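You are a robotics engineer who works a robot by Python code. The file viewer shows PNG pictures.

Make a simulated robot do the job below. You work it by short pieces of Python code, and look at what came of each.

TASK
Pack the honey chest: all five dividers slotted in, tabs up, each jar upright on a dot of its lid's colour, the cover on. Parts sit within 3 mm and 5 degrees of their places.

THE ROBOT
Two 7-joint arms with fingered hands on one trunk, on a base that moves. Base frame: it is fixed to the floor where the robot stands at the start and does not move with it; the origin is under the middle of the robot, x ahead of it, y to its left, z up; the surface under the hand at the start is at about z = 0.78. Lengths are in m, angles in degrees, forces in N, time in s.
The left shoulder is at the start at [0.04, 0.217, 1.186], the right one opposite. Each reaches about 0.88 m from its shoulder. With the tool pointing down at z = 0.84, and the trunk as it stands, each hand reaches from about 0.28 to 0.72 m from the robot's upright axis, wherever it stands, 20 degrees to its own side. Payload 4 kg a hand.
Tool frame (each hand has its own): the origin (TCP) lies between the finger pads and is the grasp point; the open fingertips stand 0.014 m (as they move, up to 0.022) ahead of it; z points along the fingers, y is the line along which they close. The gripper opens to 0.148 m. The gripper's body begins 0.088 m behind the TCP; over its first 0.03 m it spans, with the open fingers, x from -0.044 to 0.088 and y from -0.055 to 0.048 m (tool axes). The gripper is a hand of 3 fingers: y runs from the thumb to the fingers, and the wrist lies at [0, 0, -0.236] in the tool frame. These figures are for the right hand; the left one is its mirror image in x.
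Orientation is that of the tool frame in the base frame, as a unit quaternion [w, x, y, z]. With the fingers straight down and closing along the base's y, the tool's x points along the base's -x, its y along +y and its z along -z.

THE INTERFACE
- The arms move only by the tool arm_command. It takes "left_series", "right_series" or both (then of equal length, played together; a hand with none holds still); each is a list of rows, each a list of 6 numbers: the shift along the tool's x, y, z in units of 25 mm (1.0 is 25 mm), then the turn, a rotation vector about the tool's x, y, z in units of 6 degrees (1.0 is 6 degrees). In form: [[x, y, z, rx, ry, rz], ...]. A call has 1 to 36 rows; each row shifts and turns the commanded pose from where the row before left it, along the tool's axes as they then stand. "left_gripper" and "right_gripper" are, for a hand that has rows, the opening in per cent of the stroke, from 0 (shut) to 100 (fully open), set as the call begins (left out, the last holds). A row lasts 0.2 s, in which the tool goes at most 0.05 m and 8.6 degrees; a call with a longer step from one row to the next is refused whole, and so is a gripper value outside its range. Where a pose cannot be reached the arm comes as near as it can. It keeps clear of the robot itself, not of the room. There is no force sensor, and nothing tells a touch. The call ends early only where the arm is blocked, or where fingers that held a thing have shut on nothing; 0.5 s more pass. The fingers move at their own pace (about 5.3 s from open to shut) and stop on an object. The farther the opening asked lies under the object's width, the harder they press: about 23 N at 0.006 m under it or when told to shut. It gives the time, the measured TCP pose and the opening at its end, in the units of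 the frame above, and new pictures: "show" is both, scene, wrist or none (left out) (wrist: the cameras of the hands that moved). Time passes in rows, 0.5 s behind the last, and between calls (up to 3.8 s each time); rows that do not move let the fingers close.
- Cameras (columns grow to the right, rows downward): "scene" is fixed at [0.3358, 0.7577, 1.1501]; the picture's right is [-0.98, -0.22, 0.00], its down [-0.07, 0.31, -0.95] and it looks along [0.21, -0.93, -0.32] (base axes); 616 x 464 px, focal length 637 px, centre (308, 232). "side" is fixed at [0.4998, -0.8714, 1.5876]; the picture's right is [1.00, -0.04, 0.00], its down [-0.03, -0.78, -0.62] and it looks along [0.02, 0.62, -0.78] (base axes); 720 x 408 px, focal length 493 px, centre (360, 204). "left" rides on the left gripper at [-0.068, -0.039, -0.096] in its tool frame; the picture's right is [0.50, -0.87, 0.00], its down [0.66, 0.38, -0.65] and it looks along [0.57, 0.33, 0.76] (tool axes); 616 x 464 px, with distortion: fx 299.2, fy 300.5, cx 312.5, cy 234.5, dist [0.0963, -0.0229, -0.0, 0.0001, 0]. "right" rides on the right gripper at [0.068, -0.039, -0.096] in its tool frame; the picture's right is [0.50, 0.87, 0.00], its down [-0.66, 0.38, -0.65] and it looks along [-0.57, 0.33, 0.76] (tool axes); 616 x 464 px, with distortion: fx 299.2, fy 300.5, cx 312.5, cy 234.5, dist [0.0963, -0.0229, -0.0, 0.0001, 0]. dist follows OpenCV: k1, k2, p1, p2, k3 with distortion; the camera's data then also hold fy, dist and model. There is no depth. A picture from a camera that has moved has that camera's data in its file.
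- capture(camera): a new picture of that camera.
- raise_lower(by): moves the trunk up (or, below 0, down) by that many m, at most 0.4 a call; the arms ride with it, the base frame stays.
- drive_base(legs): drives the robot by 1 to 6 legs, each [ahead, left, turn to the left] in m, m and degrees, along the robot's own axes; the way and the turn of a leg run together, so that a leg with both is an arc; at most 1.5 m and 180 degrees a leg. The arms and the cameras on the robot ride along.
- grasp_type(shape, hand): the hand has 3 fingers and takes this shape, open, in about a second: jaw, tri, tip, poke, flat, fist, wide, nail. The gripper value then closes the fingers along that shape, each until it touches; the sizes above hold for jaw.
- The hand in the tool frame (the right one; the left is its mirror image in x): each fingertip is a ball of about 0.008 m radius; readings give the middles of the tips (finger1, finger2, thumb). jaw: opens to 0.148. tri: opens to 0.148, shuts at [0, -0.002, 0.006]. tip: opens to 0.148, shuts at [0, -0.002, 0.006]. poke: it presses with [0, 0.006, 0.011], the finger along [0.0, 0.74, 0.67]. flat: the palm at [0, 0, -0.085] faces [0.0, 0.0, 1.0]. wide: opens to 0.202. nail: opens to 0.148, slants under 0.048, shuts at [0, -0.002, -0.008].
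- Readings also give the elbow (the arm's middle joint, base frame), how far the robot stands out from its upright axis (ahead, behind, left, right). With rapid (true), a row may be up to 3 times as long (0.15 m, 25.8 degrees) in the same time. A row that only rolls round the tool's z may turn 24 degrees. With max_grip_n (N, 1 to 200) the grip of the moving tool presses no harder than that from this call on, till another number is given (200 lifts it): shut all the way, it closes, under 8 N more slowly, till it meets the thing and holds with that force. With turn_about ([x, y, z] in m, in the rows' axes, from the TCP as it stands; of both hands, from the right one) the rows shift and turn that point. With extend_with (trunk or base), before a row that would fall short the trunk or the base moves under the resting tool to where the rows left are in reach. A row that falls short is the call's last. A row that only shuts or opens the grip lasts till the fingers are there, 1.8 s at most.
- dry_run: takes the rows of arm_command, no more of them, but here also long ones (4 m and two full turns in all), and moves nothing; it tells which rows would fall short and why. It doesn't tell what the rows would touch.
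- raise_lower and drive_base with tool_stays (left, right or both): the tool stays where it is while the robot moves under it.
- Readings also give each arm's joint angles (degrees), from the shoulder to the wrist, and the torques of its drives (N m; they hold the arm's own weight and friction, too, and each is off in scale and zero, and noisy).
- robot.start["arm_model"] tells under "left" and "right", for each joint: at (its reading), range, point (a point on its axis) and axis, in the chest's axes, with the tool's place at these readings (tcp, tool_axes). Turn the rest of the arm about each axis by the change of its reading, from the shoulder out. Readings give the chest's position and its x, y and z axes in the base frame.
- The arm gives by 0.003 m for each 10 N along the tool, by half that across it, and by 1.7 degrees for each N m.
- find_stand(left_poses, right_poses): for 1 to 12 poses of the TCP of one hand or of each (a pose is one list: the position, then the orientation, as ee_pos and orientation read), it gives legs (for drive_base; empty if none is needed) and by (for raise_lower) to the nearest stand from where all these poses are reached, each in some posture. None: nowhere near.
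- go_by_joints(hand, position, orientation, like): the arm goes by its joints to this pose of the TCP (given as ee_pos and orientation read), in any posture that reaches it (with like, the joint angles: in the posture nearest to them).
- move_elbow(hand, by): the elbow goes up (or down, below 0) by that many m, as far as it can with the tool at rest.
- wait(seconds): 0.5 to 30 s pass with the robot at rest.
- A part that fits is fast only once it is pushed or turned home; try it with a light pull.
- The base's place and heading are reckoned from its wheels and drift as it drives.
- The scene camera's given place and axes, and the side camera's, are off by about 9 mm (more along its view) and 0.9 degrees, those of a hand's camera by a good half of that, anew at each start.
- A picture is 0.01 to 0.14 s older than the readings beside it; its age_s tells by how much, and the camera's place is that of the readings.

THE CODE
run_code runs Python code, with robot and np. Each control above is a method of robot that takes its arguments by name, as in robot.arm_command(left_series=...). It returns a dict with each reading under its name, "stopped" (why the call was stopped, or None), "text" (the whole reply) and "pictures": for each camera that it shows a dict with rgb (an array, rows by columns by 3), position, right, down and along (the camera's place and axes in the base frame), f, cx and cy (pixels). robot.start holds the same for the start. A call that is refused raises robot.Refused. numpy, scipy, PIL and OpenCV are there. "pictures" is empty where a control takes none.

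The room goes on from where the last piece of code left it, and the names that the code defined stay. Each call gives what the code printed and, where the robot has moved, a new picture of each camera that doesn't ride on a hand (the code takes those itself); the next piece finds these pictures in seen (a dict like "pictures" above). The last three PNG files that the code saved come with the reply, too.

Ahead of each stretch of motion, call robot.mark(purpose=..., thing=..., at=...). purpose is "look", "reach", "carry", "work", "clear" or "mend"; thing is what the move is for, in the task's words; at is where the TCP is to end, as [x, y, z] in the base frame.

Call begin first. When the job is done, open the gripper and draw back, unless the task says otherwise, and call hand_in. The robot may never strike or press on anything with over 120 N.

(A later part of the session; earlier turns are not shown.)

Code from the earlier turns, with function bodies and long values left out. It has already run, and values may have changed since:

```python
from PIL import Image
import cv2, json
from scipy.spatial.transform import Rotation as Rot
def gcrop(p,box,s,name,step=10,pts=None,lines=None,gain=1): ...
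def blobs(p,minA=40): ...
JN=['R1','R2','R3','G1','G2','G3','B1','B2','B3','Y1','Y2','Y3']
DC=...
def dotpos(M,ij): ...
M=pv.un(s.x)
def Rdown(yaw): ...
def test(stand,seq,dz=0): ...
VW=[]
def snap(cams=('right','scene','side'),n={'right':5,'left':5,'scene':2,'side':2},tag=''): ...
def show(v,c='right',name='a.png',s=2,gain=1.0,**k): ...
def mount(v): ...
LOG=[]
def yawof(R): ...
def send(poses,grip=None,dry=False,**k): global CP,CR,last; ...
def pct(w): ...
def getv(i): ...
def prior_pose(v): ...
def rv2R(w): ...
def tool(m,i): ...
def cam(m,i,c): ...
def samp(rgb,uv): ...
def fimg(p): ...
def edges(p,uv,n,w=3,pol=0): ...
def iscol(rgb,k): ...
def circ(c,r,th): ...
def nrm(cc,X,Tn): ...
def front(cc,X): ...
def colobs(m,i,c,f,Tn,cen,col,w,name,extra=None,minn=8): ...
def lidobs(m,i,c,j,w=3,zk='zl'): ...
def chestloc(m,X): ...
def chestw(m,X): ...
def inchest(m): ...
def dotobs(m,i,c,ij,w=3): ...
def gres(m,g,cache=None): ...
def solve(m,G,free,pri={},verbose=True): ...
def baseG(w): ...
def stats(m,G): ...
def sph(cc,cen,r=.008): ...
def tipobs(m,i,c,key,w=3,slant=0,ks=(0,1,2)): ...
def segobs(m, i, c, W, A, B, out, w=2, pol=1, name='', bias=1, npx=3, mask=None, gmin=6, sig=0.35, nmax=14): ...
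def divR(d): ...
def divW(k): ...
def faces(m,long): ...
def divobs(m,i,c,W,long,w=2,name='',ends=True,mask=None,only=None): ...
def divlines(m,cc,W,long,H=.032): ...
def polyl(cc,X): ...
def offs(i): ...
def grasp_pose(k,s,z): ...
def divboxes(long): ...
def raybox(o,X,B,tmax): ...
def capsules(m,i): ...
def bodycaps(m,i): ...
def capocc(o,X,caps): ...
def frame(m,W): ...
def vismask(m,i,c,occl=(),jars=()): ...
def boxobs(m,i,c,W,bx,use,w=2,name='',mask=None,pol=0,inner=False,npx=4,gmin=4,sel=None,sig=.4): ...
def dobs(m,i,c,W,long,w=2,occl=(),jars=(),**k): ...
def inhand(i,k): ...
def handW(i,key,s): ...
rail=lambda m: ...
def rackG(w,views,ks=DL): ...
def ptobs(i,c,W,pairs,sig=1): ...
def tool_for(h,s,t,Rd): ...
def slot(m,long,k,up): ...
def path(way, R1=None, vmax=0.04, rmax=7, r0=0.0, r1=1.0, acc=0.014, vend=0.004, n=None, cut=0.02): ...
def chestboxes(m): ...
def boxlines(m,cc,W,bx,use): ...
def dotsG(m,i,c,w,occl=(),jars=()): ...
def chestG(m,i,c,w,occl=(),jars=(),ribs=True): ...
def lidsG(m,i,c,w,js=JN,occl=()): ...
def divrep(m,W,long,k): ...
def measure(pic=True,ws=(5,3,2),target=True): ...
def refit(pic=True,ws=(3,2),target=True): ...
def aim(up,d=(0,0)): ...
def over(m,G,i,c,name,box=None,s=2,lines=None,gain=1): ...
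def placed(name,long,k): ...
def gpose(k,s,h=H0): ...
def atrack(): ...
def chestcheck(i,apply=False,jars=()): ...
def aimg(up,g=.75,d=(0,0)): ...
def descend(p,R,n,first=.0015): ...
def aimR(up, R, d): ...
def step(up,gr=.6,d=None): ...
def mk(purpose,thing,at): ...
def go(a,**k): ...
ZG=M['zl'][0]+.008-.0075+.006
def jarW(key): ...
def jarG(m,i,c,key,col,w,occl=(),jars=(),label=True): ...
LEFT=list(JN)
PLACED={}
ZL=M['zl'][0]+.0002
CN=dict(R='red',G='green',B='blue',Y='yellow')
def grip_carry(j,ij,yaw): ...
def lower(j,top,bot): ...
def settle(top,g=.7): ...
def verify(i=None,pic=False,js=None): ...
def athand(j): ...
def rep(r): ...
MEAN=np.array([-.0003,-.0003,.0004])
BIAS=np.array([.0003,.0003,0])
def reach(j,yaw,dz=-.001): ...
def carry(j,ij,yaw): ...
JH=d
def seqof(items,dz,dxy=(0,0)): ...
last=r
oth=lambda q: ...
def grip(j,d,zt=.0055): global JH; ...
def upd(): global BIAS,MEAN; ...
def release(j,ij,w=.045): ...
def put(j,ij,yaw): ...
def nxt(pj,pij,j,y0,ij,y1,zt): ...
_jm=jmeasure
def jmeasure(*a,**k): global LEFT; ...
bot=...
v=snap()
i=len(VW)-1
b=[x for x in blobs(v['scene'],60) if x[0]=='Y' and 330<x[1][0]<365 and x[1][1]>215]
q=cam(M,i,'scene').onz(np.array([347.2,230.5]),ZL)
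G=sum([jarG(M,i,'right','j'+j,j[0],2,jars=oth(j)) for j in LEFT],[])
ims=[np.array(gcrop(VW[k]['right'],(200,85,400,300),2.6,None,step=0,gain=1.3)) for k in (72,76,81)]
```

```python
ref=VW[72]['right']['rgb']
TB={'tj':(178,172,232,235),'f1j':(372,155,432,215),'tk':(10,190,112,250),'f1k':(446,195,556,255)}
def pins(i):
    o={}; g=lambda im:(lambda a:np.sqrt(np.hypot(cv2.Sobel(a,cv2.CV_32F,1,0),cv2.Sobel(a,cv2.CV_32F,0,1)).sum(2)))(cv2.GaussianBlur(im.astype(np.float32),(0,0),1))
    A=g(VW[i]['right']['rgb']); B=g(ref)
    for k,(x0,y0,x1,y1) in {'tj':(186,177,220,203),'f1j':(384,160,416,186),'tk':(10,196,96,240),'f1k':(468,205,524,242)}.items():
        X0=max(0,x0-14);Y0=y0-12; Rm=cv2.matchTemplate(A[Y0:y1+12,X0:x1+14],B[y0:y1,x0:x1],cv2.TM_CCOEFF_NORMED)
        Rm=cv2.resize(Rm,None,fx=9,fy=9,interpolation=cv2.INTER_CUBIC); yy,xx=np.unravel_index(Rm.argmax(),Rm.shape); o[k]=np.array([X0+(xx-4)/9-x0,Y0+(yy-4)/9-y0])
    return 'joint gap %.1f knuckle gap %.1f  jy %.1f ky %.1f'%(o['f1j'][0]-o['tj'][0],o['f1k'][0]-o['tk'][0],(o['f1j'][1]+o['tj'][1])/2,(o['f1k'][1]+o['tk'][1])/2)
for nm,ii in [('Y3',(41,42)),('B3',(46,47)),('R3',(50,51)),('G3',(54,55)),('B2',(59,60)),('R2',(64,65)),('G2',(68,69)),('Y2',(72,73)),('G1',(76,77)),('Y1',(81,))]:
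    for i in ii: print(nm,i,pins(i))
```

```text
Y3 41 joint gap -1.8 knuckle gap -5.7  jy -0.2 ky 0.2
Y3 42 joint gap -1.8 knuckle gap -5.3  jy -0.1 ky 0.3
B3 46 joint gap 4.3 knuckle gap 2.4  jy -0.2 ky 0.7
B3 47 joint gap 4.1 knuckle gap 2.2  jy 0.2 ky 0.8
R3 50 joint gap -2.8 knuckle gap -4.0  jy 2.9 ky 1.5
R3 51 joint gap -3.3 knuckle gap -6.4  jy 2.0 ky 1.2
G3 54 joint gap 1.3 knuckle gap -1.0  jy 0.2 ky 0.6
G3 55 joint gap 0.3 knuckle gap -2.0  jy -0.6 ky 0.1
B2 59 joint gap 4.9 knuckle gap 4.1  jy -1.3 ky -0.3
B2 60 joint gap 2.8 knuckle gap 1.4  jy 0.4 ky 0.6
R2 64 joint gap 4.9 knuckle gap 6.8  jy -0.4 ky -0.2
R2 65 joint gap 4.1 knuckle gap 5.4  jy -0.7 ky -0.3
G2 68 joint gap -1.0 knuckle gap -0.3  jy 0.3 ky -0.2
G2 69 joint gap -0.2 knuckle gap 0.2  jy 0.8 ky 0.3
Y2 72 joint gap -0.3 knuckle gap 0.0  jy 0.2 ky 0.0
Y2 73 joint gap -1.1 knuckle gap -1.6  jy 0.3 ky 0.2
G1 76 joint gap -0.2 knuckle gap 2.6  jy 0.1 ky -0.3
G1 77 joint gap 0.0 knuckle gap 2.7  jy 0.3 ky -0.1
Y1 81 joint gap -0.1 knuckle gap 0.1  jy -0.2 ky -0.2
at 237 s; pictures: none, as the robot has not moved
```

```python
CP=np.array([0.4784,-0.1995,0.9433]); CR=tool(M,82)[1]
print(yawof(CR),CR)
for j in ['Y1','B1','R1']:
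    M['j'+j][3:5]=0; M['j'+j][2]=ZL-.0002; print(j,M['j'+j])
v=snap()
from PIL import Image
for c,s in(('right',2),('scene',2),('side',2)): show(v,c,c+'.png',s)
print(ZL,ZG,LEFT,PLACED,DC)
```

```text
55.17706276733992 [[-0.571  -0.8209  0.0042]
 [-0.8209  0.571  -0.0024]
 [-0.0004 -0.0048 -1.    ]]
Y1 [ 0.4777 -0.126   0.8482  0.      0.    ]
B1 [ 0.5181 -0.0103  0.8482  0.      0.    ]
R1 [ 0.407  -0.0927  0.8482  0.      0.    ]
view 83
0.8483596674848218 0.8546596674848219 ['R1', 'B1', 'Y1'] {'Y3': (2, 0), 'B3': (2, 1), 'R3': (2, 2), 'G3': (2, 3), 'B2': (1, 0), 'R2': (1, 1), 'G2': (1, 2), 'Y2': (1, 3), 'G1': (0, 0)} {(0, 3): 'R', (1, 3): 'Y', (2, 3): 'G', (0, 2): 'B', (1, 2): 'G', (2, 2): 'R', (0, 1): 'Y', (1, 1): 'R', (2, 1): 'B', (0, 0): 'G', (1, 0): 'B', (2, 0): 'Y'}
at 237 s; pictures: right.png, scene.png, side.png
```

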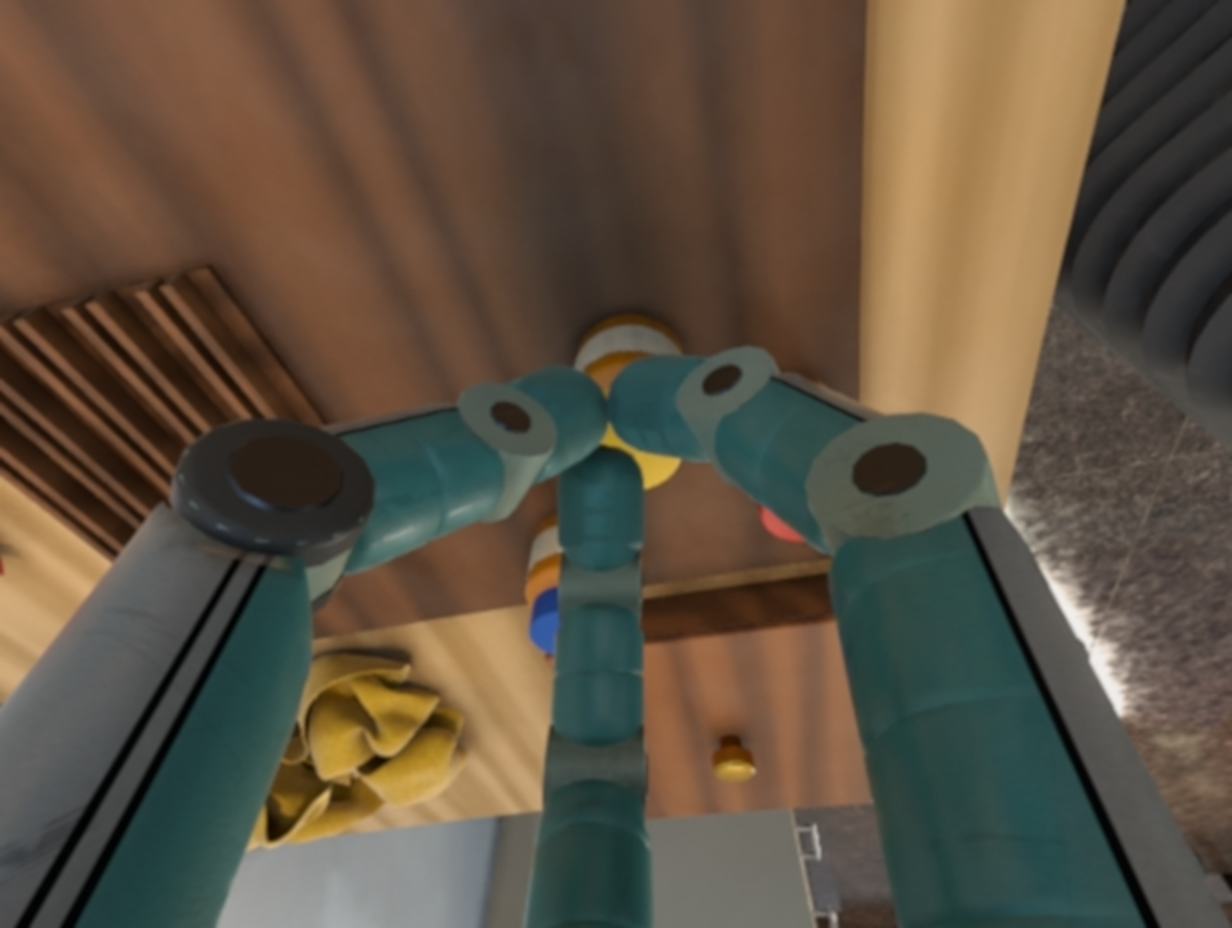

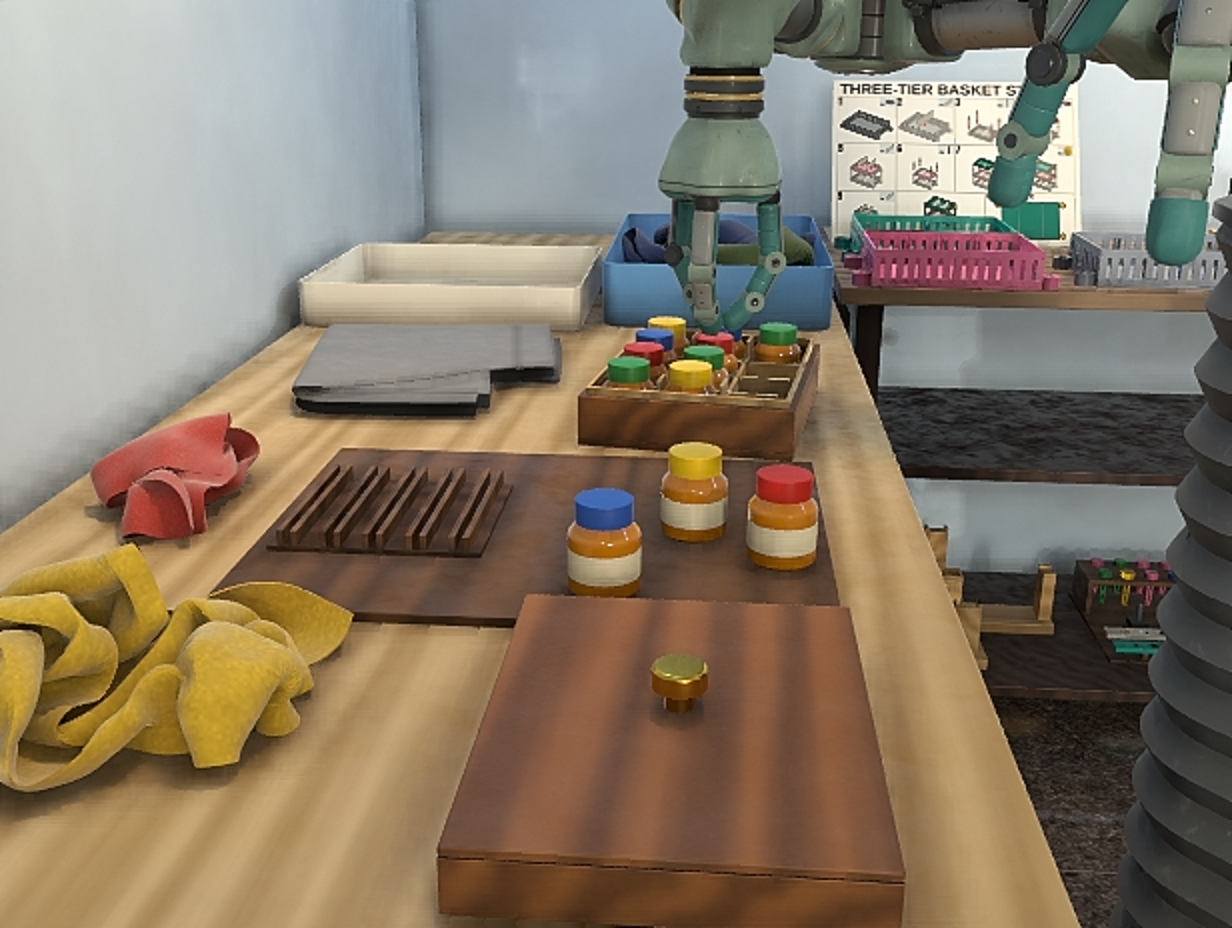

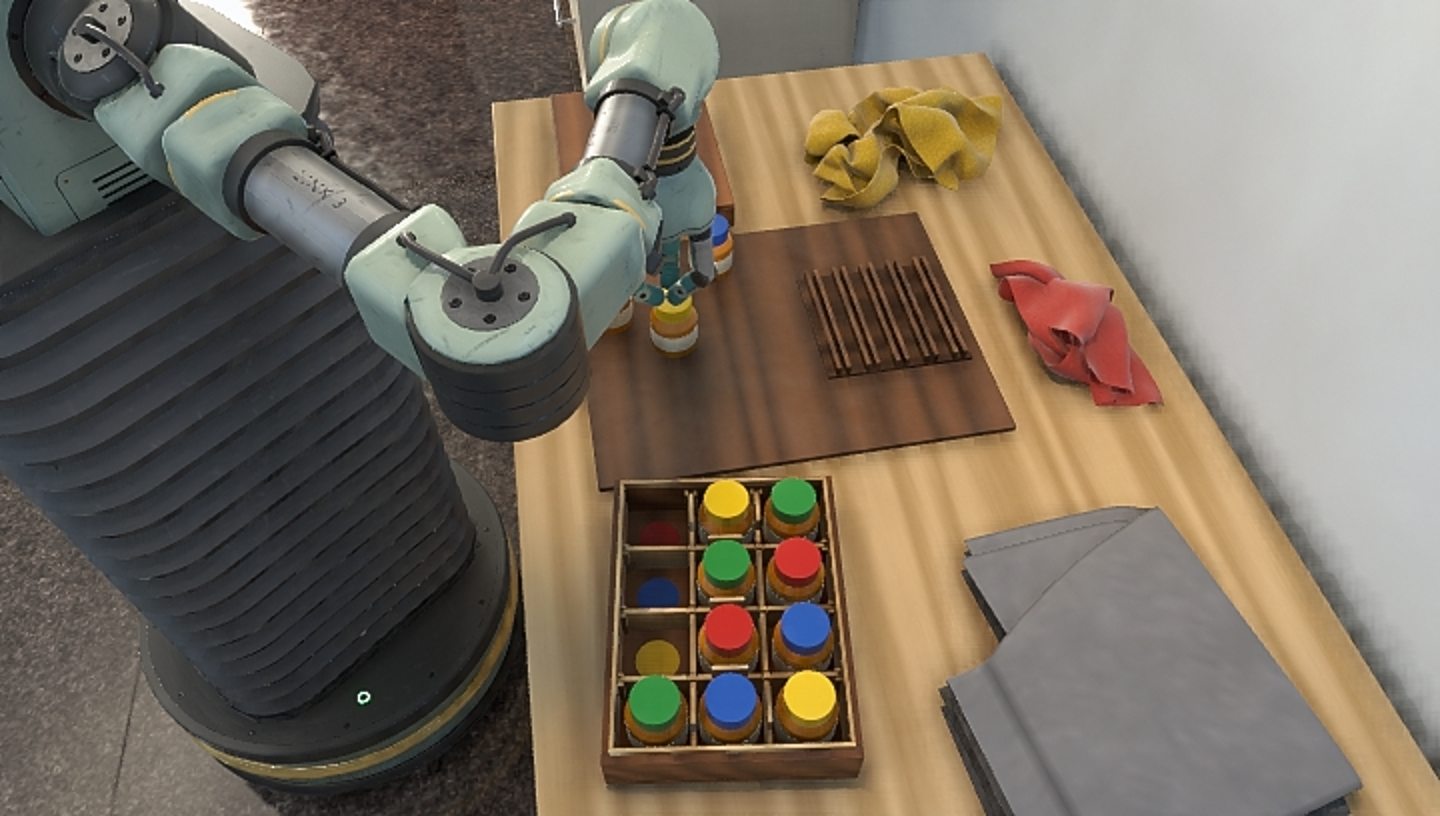

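```python
print(M['lid'],M['jr'])
for n,l in enumerate(LOG[-48:]):
    r=l[2]; f=np.array(r['right_fingertips'])*1e3
    print(len(LOG)-48+n,r['time'],(l[0]).round(4),'w %.1f'%(r['right_width']*1e3),f.round(1).tolist())
```

```text
[0.0199 0.0159] [ 0.025  -0.0256 -0.0463]
52 121.4 [ 0.5922 -0.5579  0.8519] w 33.9 [[21.4, 11.9, 6.4], [-22.2, 13.4, 4.7], [0.1, -24.3, 6.3]]
53 123.4 [ 0.5922 -0.5579  0.8519] w 46.2 [[25.7, 14.2, 4.5], [-27.5, 16.2, 6.6], [0.2, -31.7, 5.8]]
54 126.9 [ 0.7499 -0.2264  0.8544] w 50.6 [[29.3, 17.3, 5.4], [-29.9, 17.4, 6.3], [-0.2, -32.2, 5.8]]
55 128.4 [ 0.7499 -0.2264  0.8544] w 33.9 [[20.8, 12.9, 6.1], [-20.9, 12.4, 6.4], [-0.6, -26.0, 6.3]]
56 132.0 [ 0.5916 -0.4969  0.9167] w 34.3 [[20.8, 12.9, 6.1], [-19.9, 11.9, 5.0], [0.0, -25.2, 6.3]]
57 133.8 [ 0.5917 -0.4966  0.8543] w 34.3 [[20.6, 12.9, 7.1], [-19.7, 12.9, 5.2], [0.0, -25.2, 6.3]]
58 134.4 [ 0.5903 -0.4971  0.854 ] w 34.3 [[20.6, 12.9, 7.1], [-19.7, 12.9, 5.2], [0.0, -25.2, 6.3]]
59 135.7 [ 0.5903 -0.4971  0.854 ] w 45.6 [[26.5, 16.5, 6.1], [-26.6, 15.7, 6.2], [0.7, -30.9, 6.3]]
60 140.8 [0.7076 0.0312 0.8544] w 50.0 [[28.4, 16.8, 6.5], [-28.8, 16.4, 5.7], [0.0, -33.5, 5.7]]
61 142.3 [0.7076 0.0312 0.8544] w 34.4 [[22.1, 12.2, 6.0], [-21.9, 12.1, 5.2], [0.5, -22.2, 4.6]]
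62 146.7 [ 0.5888 -0.4352  0.9167] w 34.4 [[19.1, 12.8, 5.3], [-22.8, 13.1, 6.0], [0.5, -22.2, 4.6]]
63 148.7 [ 0.5891 -0.4376  0.8583] w 33.4 [[19.8, 12.4, 6.6], [-22.8, 13.1, 6.0], [0.5, -22.2, 4.6]]
64 149.5 [ 0.5911 -0.4375  0.8583] w 34.0 [[19.8, 12.4, 6.6], [-22.8, 13.1, 6.0], [0.5, -22.2, 4.6]]
65 151.5 [ 0.5911 -0.4375  0.8583] w 45.8 [[27.1, 16.2, 5.9], [-26.9, 16.6, 5.6], [0.4, -30.8, 6.5]]
66 154.1 [ 0.6084 -0.225   0.8536] w 50.6 [[29.2, 16.9, 6.3], [-28.7, 17.1, 5.9], [-0.7, -34.3, 6.0]]
67 155.9 [ 0.6084 -0.225   0.8536] w 34.9 [[19.6, 12.9, 6.2], [-22.2, 13.3, 5.0], [-0.7, -25.5, 6.2]]
68 159.2 [ 0.5897 -0.3756  0.9167] w 34.2 [[21.7, 13.0, 6.2], [-20.9, 12.6, 5.5], [-0.3, -23.7, 6.1]]
69 161.0 [ 0.589  -0.375   0.8543] w 34.2 [[20.9, 11.5, 5.9], [-20.9, 12.6, 5.5], [0.6, -24.8, 6.0]]
70 162.3 [ 0.589  -0.375   0.8543] w 44.4 [[25.6, 15.9, 5.9], [-28.0, 16.2, 6.4], [0.1, -31.8, 5.7]]
71 163.6 [ 0.589  -0.375   0.9123] w 51.3 [[29.7, 16.7, 6.2], [-28.7, 17.4, 5.9], [0.5, -34.0, 5.5]]
72 167.7 [ 0.4692 -0.2676  0.8555] w 51.3 [[29.7, 16.7, 6.2], [-28.7, 17.4, 5.9], [0.5, -34.0, 5.5]]
73 168.9 [ 0.4692 -0.2676  0.8535] w 34.4 [[21.4, 12.2, 6.3], [-21.1, 11.5, 5.3], [-0.1, -25.5, 6.4]]
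74 173.0 [ 0.5303 -0.5577  0.9167] w 34.7 [[19.6, 13.1, 6.2], [-20.5, 13.1, 4.9], [0.0, -25.0, 5.1]]
75 174.7 [ 0.5304 -0.5581  0.856 ] w 34.7 [[19.6, 13.1, 6.2], [-20.5, 13.1, 4.9], [0.0, -25.0, 5.1]]
76 175.2 [ 0.5308 -0.5578  0.8542] w 34.7 [[19.6, 13.1, 6.2], [-20.2, 13.3, 5.5], [0.0, -25.0, 5.1]]
77 176.5 [ 0.5308 -0.5578  0.8542] w 44.5 [[25.0, 14.5, 6.2], [-25.7, 16.5, 6.2], [0.0, -30.1, 6.8]]
78 180.0 [ 0.4505 -0.1971  0.8548] w 51.3 [[28.8, 17.4, 5.8], [-28.9, 17.4, 6.5], [0.1, -32.7, 6.0]]
79 181.5 [ 0.4512 -0.1979  0.8548] w 35.9 [[20.9, 12.7, 5.9], [-21.3, 12.1, 4.6], [0.1, -24.8, 4.5]]
80 185.6 [ 0.5312 -0.4979  0.9167] w 35.8 [[21.0, 13.1, 4.8], [-21.3, 12.1, 4.6], [0.1, -24.8, 4.5]]
81 187.4 [ 0.5312 -0.4979  0.8563] w 35.8 [[21.0, 13.1, 4.8], [-21.3, 12.1, 4.6], [0.1, -24.8, 4.5]]
82 188.5 [ 0.5312 -0.4979  0.8551] w 43.8 [[26.1, 15.1, 6.2], [-25.1, 15.0, 5.6], [-0.3, -29.0, 5.9]]
83 192.9 [0.6009 0.019  0.8545] w 51.2 [[28.4, 16.9, 6.1], [-28.3, 16.7, 5.7], [0.6, -33.1, 5.9]]
84 195.4 [0.6009 0.019  0.8545] w 35.8 [[19.4, 12.5, 4.9], [-22.2, 13.6, 4.7], [-0.2, -24.1, 4.8]]
85 200.2 [ 0.5293 -0.4378  0.9167] w 36.2 [[19.4, 12.5, 4.9], [-22.2, 13.6, 4.7], [0.2, -22.7, 4.3]]
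86 202.3 [ 0.5294 -0.4384  0.8543] w 36.2 [[19.4, 12.5, 4.9], [-22.2, 13.6, 4.7], [0.2, -22.7, 4.3]]
87 203.5 [ 0.5294 -0.4384  0.8543] w 44.5 [[25.9, 14.9, 6.6], [-26.0, 15.1, 5.6], [-0.2, -29.6, 5.0]]
88 206.5 [ 0.5283 -0.1915  0.8543] w 51.3 [[28.9, 16.7, 5.7], [-28.9, 16.4, 5.5], [0.5, -33.9, 6.2]]
89 208.4 [ 0.5283 -0.1915  0.8543] w 35.4 [[20.8, 11.8, 6.4], [-22.3, 13.3, 4.7], [-0.4, -24.1, 4.9]]
90 211.8 [ 0.5294 -0.376   0.9167] w 35.4 [[20.1, 12.4, 5.2], [-22.3, 13.3, 4.7], [-0.4, -24.1, 4.9]]
91 213.4 [ 0.5291 -0.3754  0.8531] w 35.4 [[20.1, 12.4, 5.2], [-22.3, 13.3, 4.7], [-0.4, -24.1, 4.9]]
92 215.4 [ 0.5291 -0.3754  0.8531] w 43.4 [[23.0, 13.1, 7.0], [-25.0, 14.8, 5.6], [-0.5, -29.0, 4.8]]
93 218.8 [ 0.3986 -0.0171  0.8538] w 51.4 [[28.0, 15.8, 5.9], [-28.7, 16.2, 6.4], [-0.1, -34.0, 6.0]]
94 220.8 [ 0.3986 -0.0171  0.8538] w 36.6 [[20.4, 10.7, 4.9], [-22.1, 12.3, 4.9], [0.3, -24.6, 4.8]]
95 226.2 [ 0.4686 -0.5582  0.9167] w 36.6 [[19.2, 11.1, 4.8], [-22.1, 12.3, 4.9], [0.3, -24.6, 4.8]]
96 227.9 [ 0.4691 -0.5592  0.8537] w 36.6 [[20.0, 12.3, 4.9], [-22.1, 12.3, 4.9], [-0.8, -24.3, 4.7]]
97 229.1 [ 0.4691 -0.5592  0.8537] w 43.6 [[24.8, 14.0, 5.9], [-25.0, 15.1, 6.6], [-0.2, -29.4, 5.2]]
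98 233.1 [ 0.4819 -0.0903  0.854 ] w 50.9 [[28.8, 17.4, 5.6], [-29.4, 16.7, 6.7], [0.0, -33.3, 5.9]]
99 234.7 [ 0.4816 -0.0913  0.854 ] w 35.2 [[21.0, 12.4, 6.3], [-21.9, 13.3, 5.9], [-0.1, -24.3, 5.4]]
at 237 s; pictures: none, as the robot has not moved
```

```python
i=83; M['v83']=M.get('v82',np.zeros(6)).copy(); print(M['v83'])
GG=[]
for j in ['Y1','B1','R1']:
    key='j'+j; m=dict(M); m[key]=M[key].copy(); pr={key:(M[key].copy(),np.array([.005,.005,.0003,1e-4,1e-4]))}
    for w in (3,2,1.5):
        G=sum([jarG(m,i,c,key,j[0],w,[(chestw,chestboxes)],oth(j)) for c in (('right','scene','side') if j=='Y1' else ('scene',))],[])
        solve(m,G,[key],pr,verbose=False)
    print(j,M[key][:3],m[key][:3]); GG+=G
    if j=='Y1': M[key]=m[key]
over(M,GG,i,'side','a.png',(300,95,380,190),9)
over(M,GG,i,'scene','b.png',(270,210,420,305),7)
over(M,GG,i,'right','c.png',(250,140,420,340),5)
```

```text
[0. 0. 0. 0. 0. 0.]
Y1 [ 0.4777 -0.126   0.8482] [ 0.4779 -0.1263  0.8485]
B1 [ 0.5181 -0.0103  0.8482] [ 0.5191 -0.0111  0.8482]
R1 [ 0.407  -0.0927  0.8482] [ 0.407  -0.0924  0.8482]
at 237 s; pictures: a.png, b.png, c.png
```

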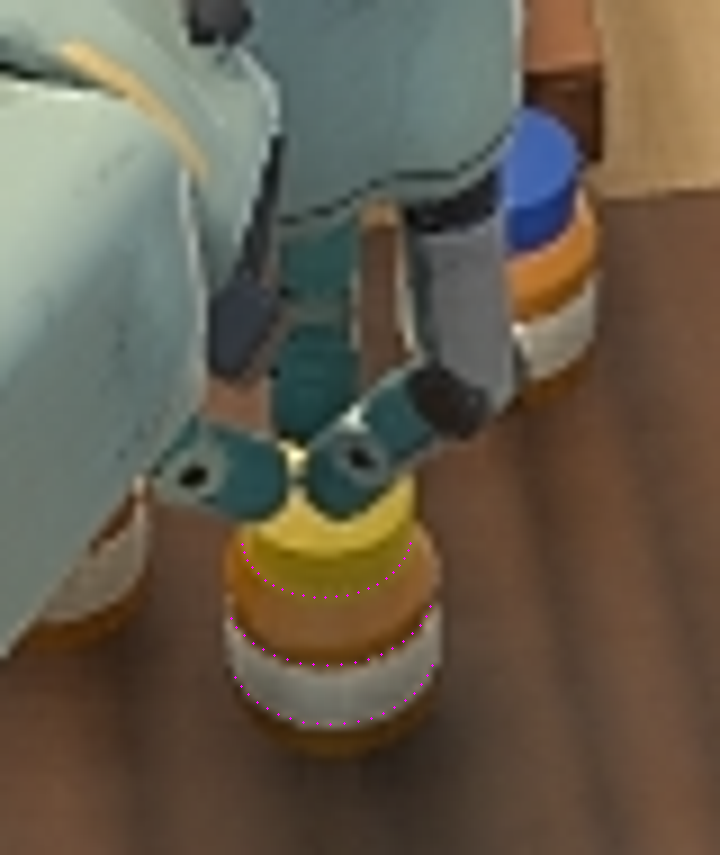

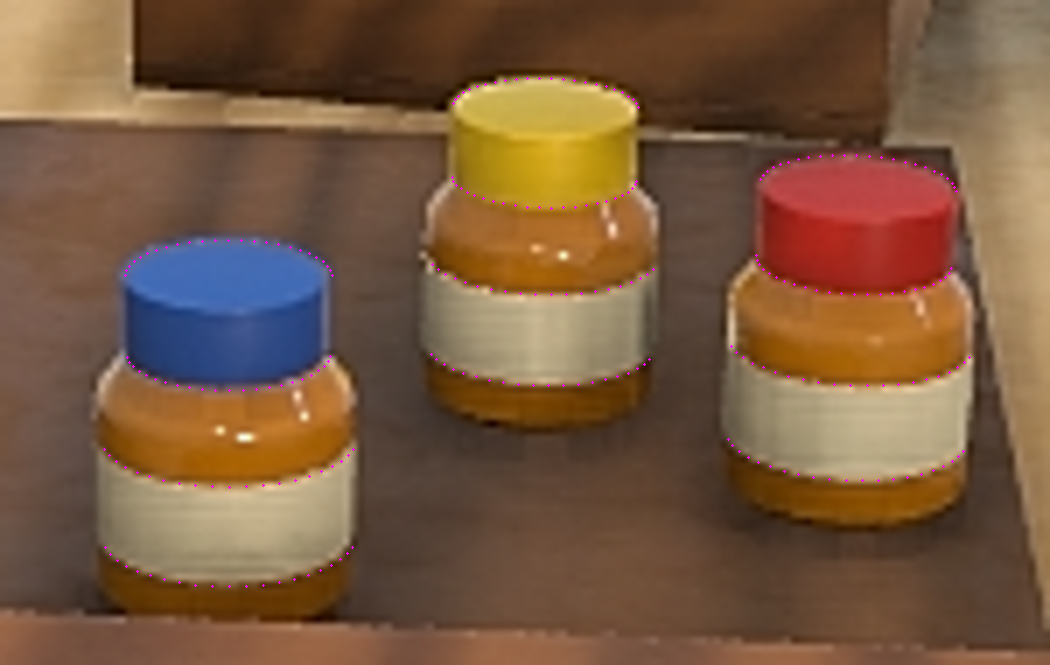

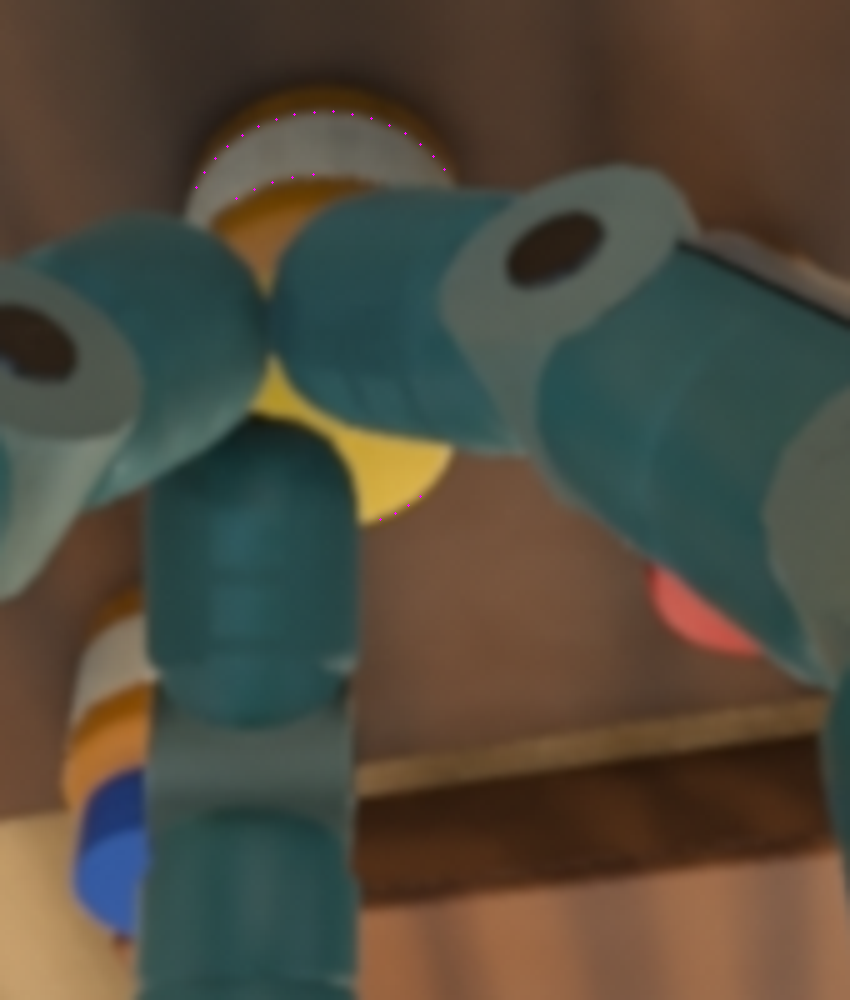

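```python
M['jB1'][:2]=[.5189,-.0108]; M['jR1'][:2]=[.4071,-.0924]
upd(); gp=np.r_[M['jY1'][:2],ZG-.0017]-.5*MEAN
mk('mend','yellow jar',gp)
a=path([np.r_[gp[:2],.905],gp],Rdown(55),r0=.1,r1=.8,cut=.016,n=16)
print([round(p[2],3) for p,_ in a])
go(a,grip=pct(.051))
i=verify(); d=athand('Y1')
show(VW[-1],'right','a.png',1.5)
```

```text
[np.float64(0.942), np.float64(0.94), np.float64(0.937), np.float64(0.933), np.float64(0.928), np.float64(0.921), np.float64(0.914), np.float64(0.906), np.float64(0.897), np.float64(0.887), np.float64(0.878), np.float64(0.87), np.float64(0.864), np.float64(0.859), np.float64(0.856), np.float64(0.853)]
t 240.7 stop None err mm [-0.6 -1.5  2.8] w 0.0498 r [33.5 33.9 32.7]
view 84
Y3 (2, 0) off dot mm [-0.1  0.6] n 40 | B3 (2, 1) off dot mm [ 1.3 -0.7] n 48 | R3 (2, 2) off dot mm [-0.8 -0.2] n 48 | G3 (2, 3) off dot mm [0.3 1. ] n 48 | B2 (1, 0) off dot mm [-0.7  0.5] n 47 | R2 (1, 1) off dot mm [-0.2 -1.1] n 42 | G2 (1, 2) off dot mm [-0.  -0.3] n 45 | Y2 (1, 3) off dot mm [1.3 0.1] n 45 | G1 (0, 0) off dot mm [1.5 0.3] n 46 | 
lid in tool [-1.1  0.4  6.9] mad 0.15
at 241 s; pictures: scene, side, a.png
```

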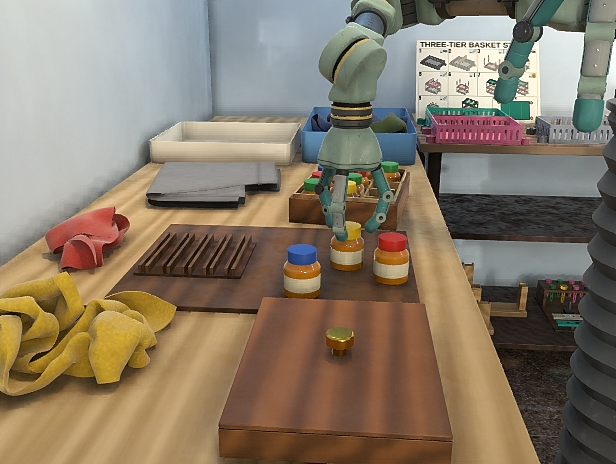

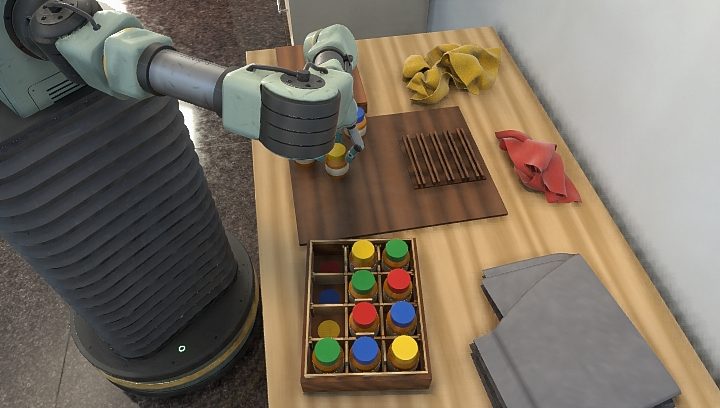

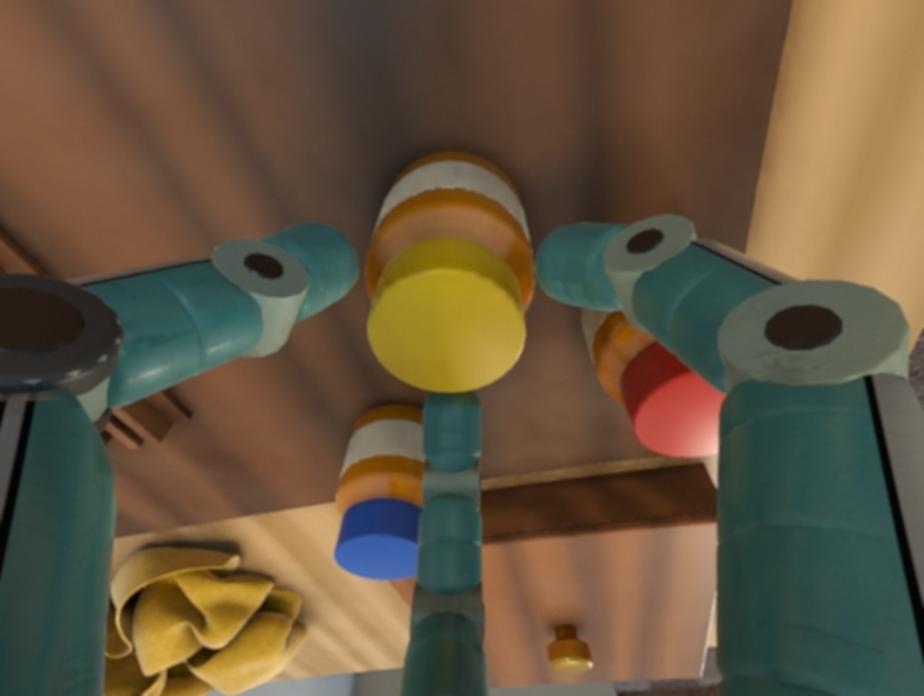

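```python
for i in range(66,85):
    try:
        r=VW[i]['r']; l=[x for x in LOG if x[2]['time']==r['time']]
        if not l: continue
        l=l[0]; q=r['right_orientation']; Rm=Rot.from_quat(np.r_[q[1:],q[0]]).as_matrix()
        print(i,r['time'],((np.array(r['right_ee_pos'])-l[0])*1e3).round(1),np.degrees(Rot.from_matrix(Rm@l[1].T).as_rotvec()).round(2))
    except Exception as e: print(i,e)
```

```text
66 187.4 [-1.9  1.3 -0.7] [-0.3  -0.2   0.02]
67 192.9 [-0.  -0.3  0.5] [0.1  0.05 0.03]
68 195.4 [ 0.1 -0.4  0.3] [0.1  0.05 0.03]
69 200.2 [-1.5  1.3 -0.6] [ 0.09 -0.33 -0.09]
70 202.3 [-1.1  0.8  0.4] [ 0.07 -0.04 -0.09]
71 206.5 [ 0.   0.2 -2.1] [-0.05  0.1   0.03]
72 208.4 [-0.3 -0.  -2.1] [-0.05  0.1   0.03]
73 211.8 [-1.1 -0.6  1. ] [0. 0. 0.]
74 213.4 [ 0.9  0.  -0.6] [-0.16  0.04  0.  ]
75 218.8 [-1.1 -2.3 -2. ] [-0.19 -0.12  0.09]
76 220.8 [-0.9 -1.4 -1.9] [-0.04 -0.16  0.09]
77 226.2 [-1.7  0.8 -0.3] [-0.22 -0.07  0.17]
78 227.9 [ 1.1  0.2 -1. ] [-0.22 -0.07  0.17]
79 227.9 [ 1.1  0.2 -1. ] [-0.22 -0.07  0.17]
80 233.1 [0.3 1.7 0.1] [ 0.16 -0.04 -0.1 ]
81 234.7 [-1.2  0.5 -0.7] [ 0.16 -0.04 -0.1 ]
84 240.7 [-0.6 -1.5  2.8] [ 0.15 -0.05  0.18]
at 241 s; pictures: none, as the robot has not moved
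```

```python
CP=CP+[0,-.001,.0025]; LOG[-1]=(CP.copy(),CR.copy(),LOG[-1][2])
def grip(j,d,zt=.0047):
    global JH
    c=np.r_[0,0,(d[2]-zt)*(d[2]-zt>.0012)]
    r=send([(CP+CR@c,CR)]*8,grip=0,max_grip_n=200); snap(('right',),n={'right':2}); JH=athand(j)
    print(pins(len(VW)-1))
    assert .030<r['right_width']<.041 and JH[2]<.0085
grip('Y1',d)
for i in (68,72,76,81): print(i,pins(i))
print(last['text'])
```

```text
t 242.4 stop None err mm [ 2.5 -0.8 -1.2] w 0.0353 r [24.1 25.5 22.9]
view 85
lid in tool [-0.8  1.2  3.9] mad 0.26
joint gap 0.6 knuckle gap 1.0  jy 0.0 ky -0.3
68 joint gap -1.0 knuckle gap -0.3  jy 0.3 ky -0.2
72 joint gap -0.3 knuckle gap 0.0  jy 0.2 ky 0.0
76 joint gap -0.2 knuckle gap 2.6  jy 0.1 ky -0.3
81 joint gap -0.1 knuckle gap 0.1  jy -0.2 ky -0.2
time: 242.4
left_ee_pos: [0.2252, 0.2299, 1.0943]
left_orientation: [-0.001, -0.416, 0.909, 0.001]
left_width: 0.1477
left_shape: jaw
left_fingertips: [[-0.0714, 0.0408, 0.0052], [0.0708, 0.0407, 0.0051], [0.001, -0.0823, 0.0062]]
left_joint angles: [108.5, 13.4, -87.3, 94.5, -110.9, 117.2, -46.9]
left_joint torques: [16.82, 1.35, 6.81, -1.13, 0.03, 0.05, -0.16]
left_elbow: [-0.0298, 0.3555, 1.2986]
right_ee_pos: [0.481, -0.1277, 0.8525]
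right_orientation: [0.002, -0.463, 0.886, 0.001]
right_width: 0.0353
right_shape: jaw
right_fingertips: [[0.0209, 0.0119, 0.0045], [-0.0221, 0.0127, 0.0055], [-0.0001, -0.0229, 0.0056]]
right_joint angles: [101.5, 80.7, -121.5, 120.5, -123.7, 84.8, 100.5]
right_joint torques: [8.75, -3.52, 6.09, 1.28, 0.0, 0.02, -0.05]
right_elbow: [0.4429, -0.3923, 1.18]
right joints allow a turn about the tool's z of: [70.0, -270.0]
trunk travel left (down, up): [-0.352, 0.154]
robot x, y, heading: [-0.069, -0.1114, 49.2]
stands out: [0.547, 0.276, 0.326, 0.646]
chest position: [-0.0669, -0.1117, 1.1801]
chest axes: [[0.6531, 0.7573, -0.004], [-0.7573, 0.6531, 0.002], [0.0041, 0.0017, 1.0]]
at 242 s; pictures: scene, side
```

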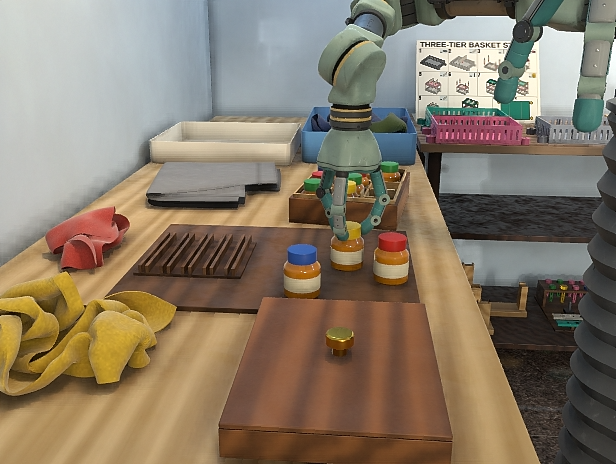

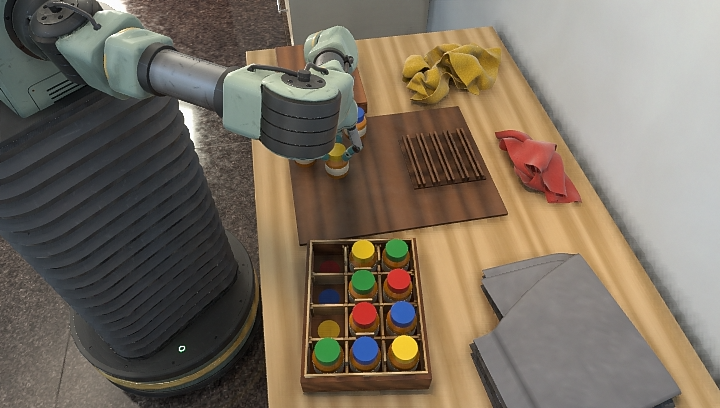

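```python
def target(ij,yaw): 
    return np.r_[dotpos(M,ij)[:2],ZL+JH[2]]+BIAS-np.r_[(Rdown(yaw)@JH)[:2],0]
upd(); print(MEAN); tp=target((0,1),45)
mk('carry','yellow jar',tp)
go([(CP+[0,0,z],CR) for z in (.0015,.005,.010,.015)])
snap(('right',),n={'right':2}); J0=JH; JH=athand('Y1') if False else None
M['jY1'][:3]=tool(M,len(VW)-1)[0]+CR@J0; JH=athand('Y1'); print(pins(len(VW)-1))
```

```text
[-0.0004 -0.001  -0.0006]
t 243.7 stop None err mm [-0.1 -0.4 -1.2] w 0.0353 r [24.1 25.5 22.9]
view 86
lid in tool [-0.7  1.2  3.8] mad 0.27
joint gap 0.7 knuckle gap 1.0  jy 0.0 ky -0.4
at 244 s; pictures: scene, side
```

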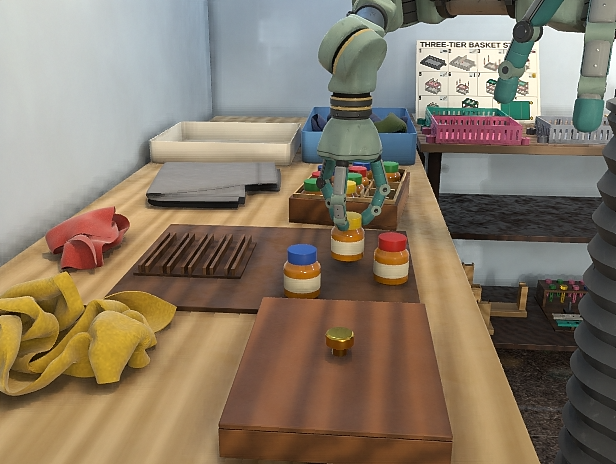

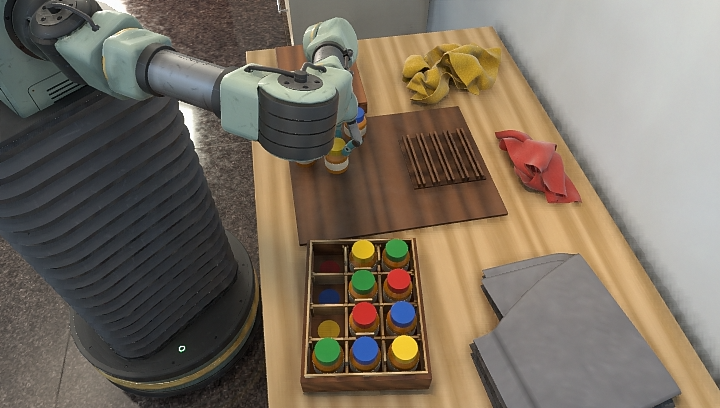

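```python
def carry2(j,ij,yaw,pre=(),first=()):
    tp=target(ij,yaw); mk('carry',CN[j[0]]+' jar',tp)
    a=path(list(pre)+[np.r_[tp[0]-.003,-.275,.923],tp+[0,0,.063]],Rdown(yaw),vmax=.026,acc=.005,r0=.1,r1=.85,cut=.02,rmax=5)
    return go(list(first)+a)
upd(); carry2('Y1',(0,1),45); top,bot=jmeasure('Y1',(0,1),pic=True)
```

```text
t 248.0 stop None err mm [ 0.6  0.5 -0.9] w 0.0349 r [24.1 25.5 22.9]
view 87
Y1 (0, 1) lid [ 0.4  0.5 61.8] base [ 0.2 -0.3 61.8] tilt [-0.8  0.1] in hand [-0.9  1.2  4. ] offs [-0.2 -0.9 -1. ] v [-0.7 -1.   0. ] mad 0.36 0.16
at 248 s; pictures: scene, side, a.png
```

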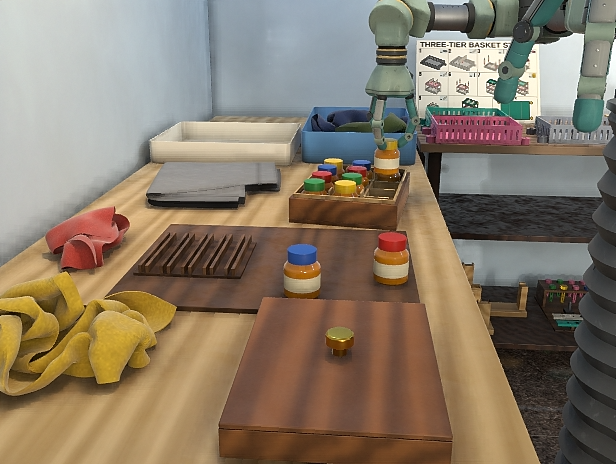

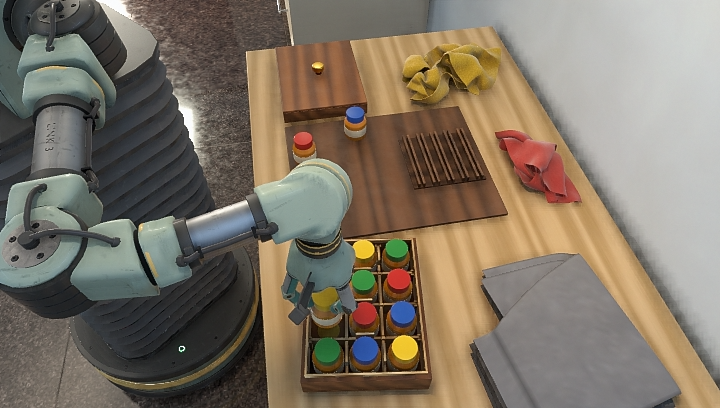

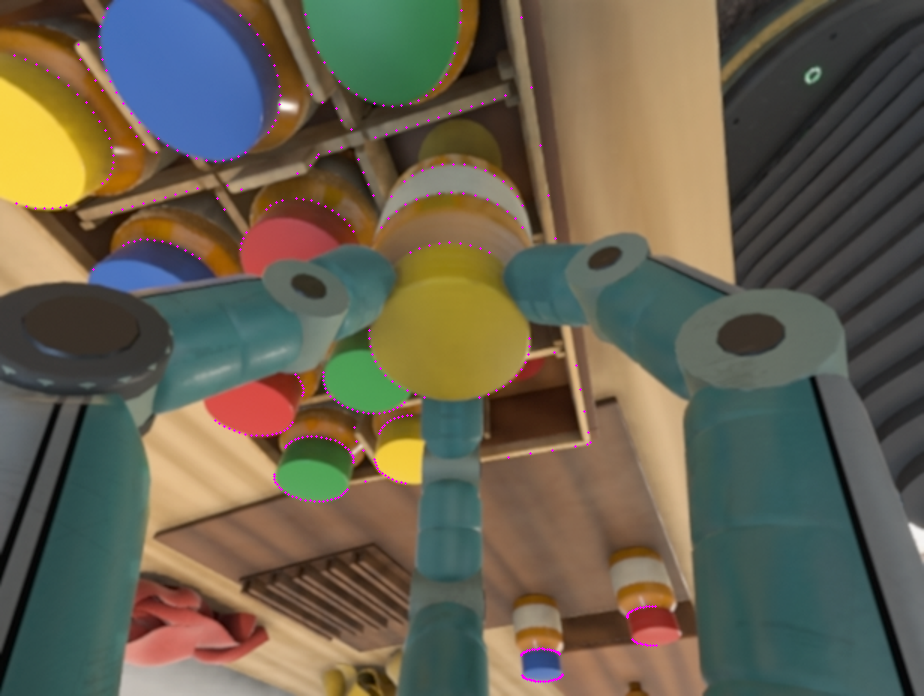

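```python
dz=np.array([0,0,.0006])
lower('Y1',top-dz,bot-dz); top,bot=jmeasure('Y1',(0,1),keep=True)
```

```text
t 249.9 stop None err mm [ 0.1 -1.3 -1.3] w 0.0349 r [24.1 25.5 22.9]
view 88
Y1 (0, 1) lid [-0.3 -0.6  0.1] base [-0.3 -0.3  0.1] tilt [ 0.3 -0.1] in hand [-0.7  1.1  3.9] offs [-0.6 -1.6 -1.8] v [-0.3 -0.3 -0. ] mad 0.32 0.16
at 250 s; pictures: scene, side, a.png
```

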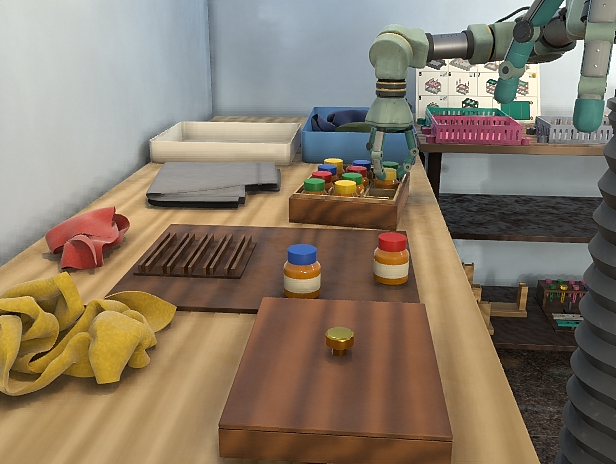

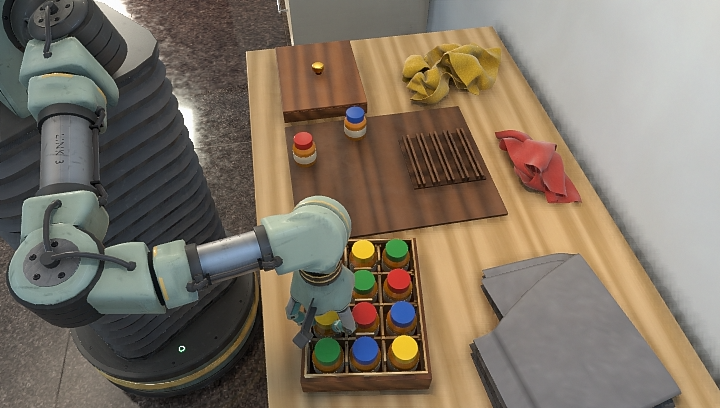

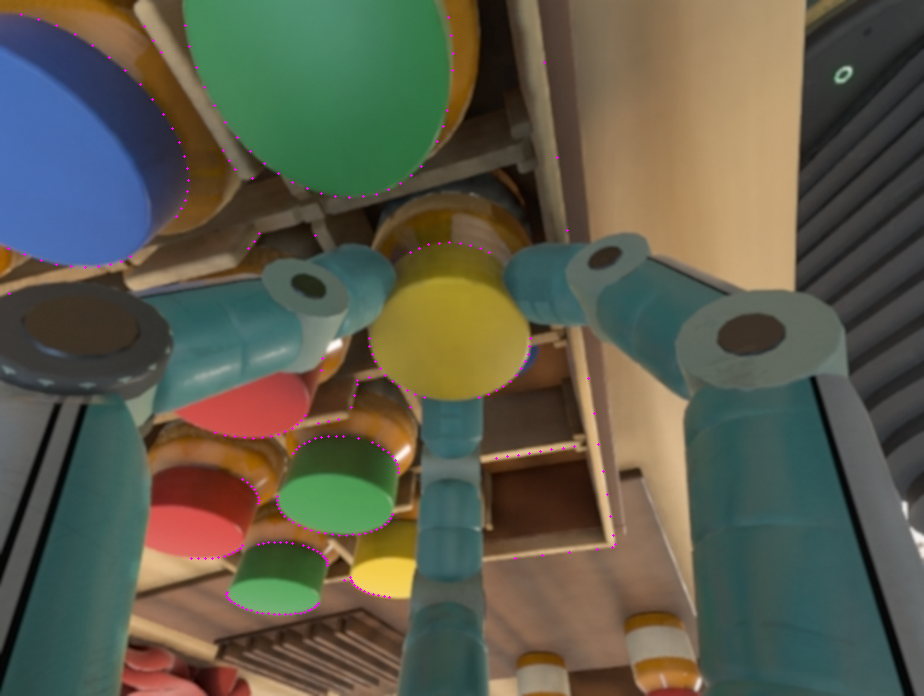

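```python
release('Y1',(0,1)); reach('B1',58,dz=-.0012); i=verify(); d=athand('B1')
show(VW[-1],'right','a.png',1.5)
```

```text
t 251.3 stop None err mm [ 1.1 -0.6 -1.8] w 0.0443 r [29.5 30.7 30.4]
t 255.3 stop None err mm [-0.   0.7 -1.4] w 0.0513 r [34.1 33.4 34.4]
view 89
Y3 (2, 0) off dot mm [-0.1  0.6] n 40 | B3 (2, 1) off dot mm [ 1.3 -0.7] n 48 | R3 (2, 2) off dot mm [-0.5 -0.3] n 48 | G3 (2, 3) off dot mm [0.4 0.9] n 48 | B2 (1, 0) off dot mm [-0.7  0.5] n 47 | R2 (1, 1) off dot mm [-0.  -1.2] n 42 | G2 (1, 2) off dot mm [-0.2 -0.5] n 46 | Y2 (1, 3) off dot mm [1.7 0.1] n 41 | G1 (0, 0) off dot mm [1.6 0.3] n 46 | Y1 (0, 1) off dot mm [-0.3 -0.7] n 41 | 
lid in tool [0.9 0.8 4.6] mad 0.10
at 255 s; pictures: scene, side, a.png
```

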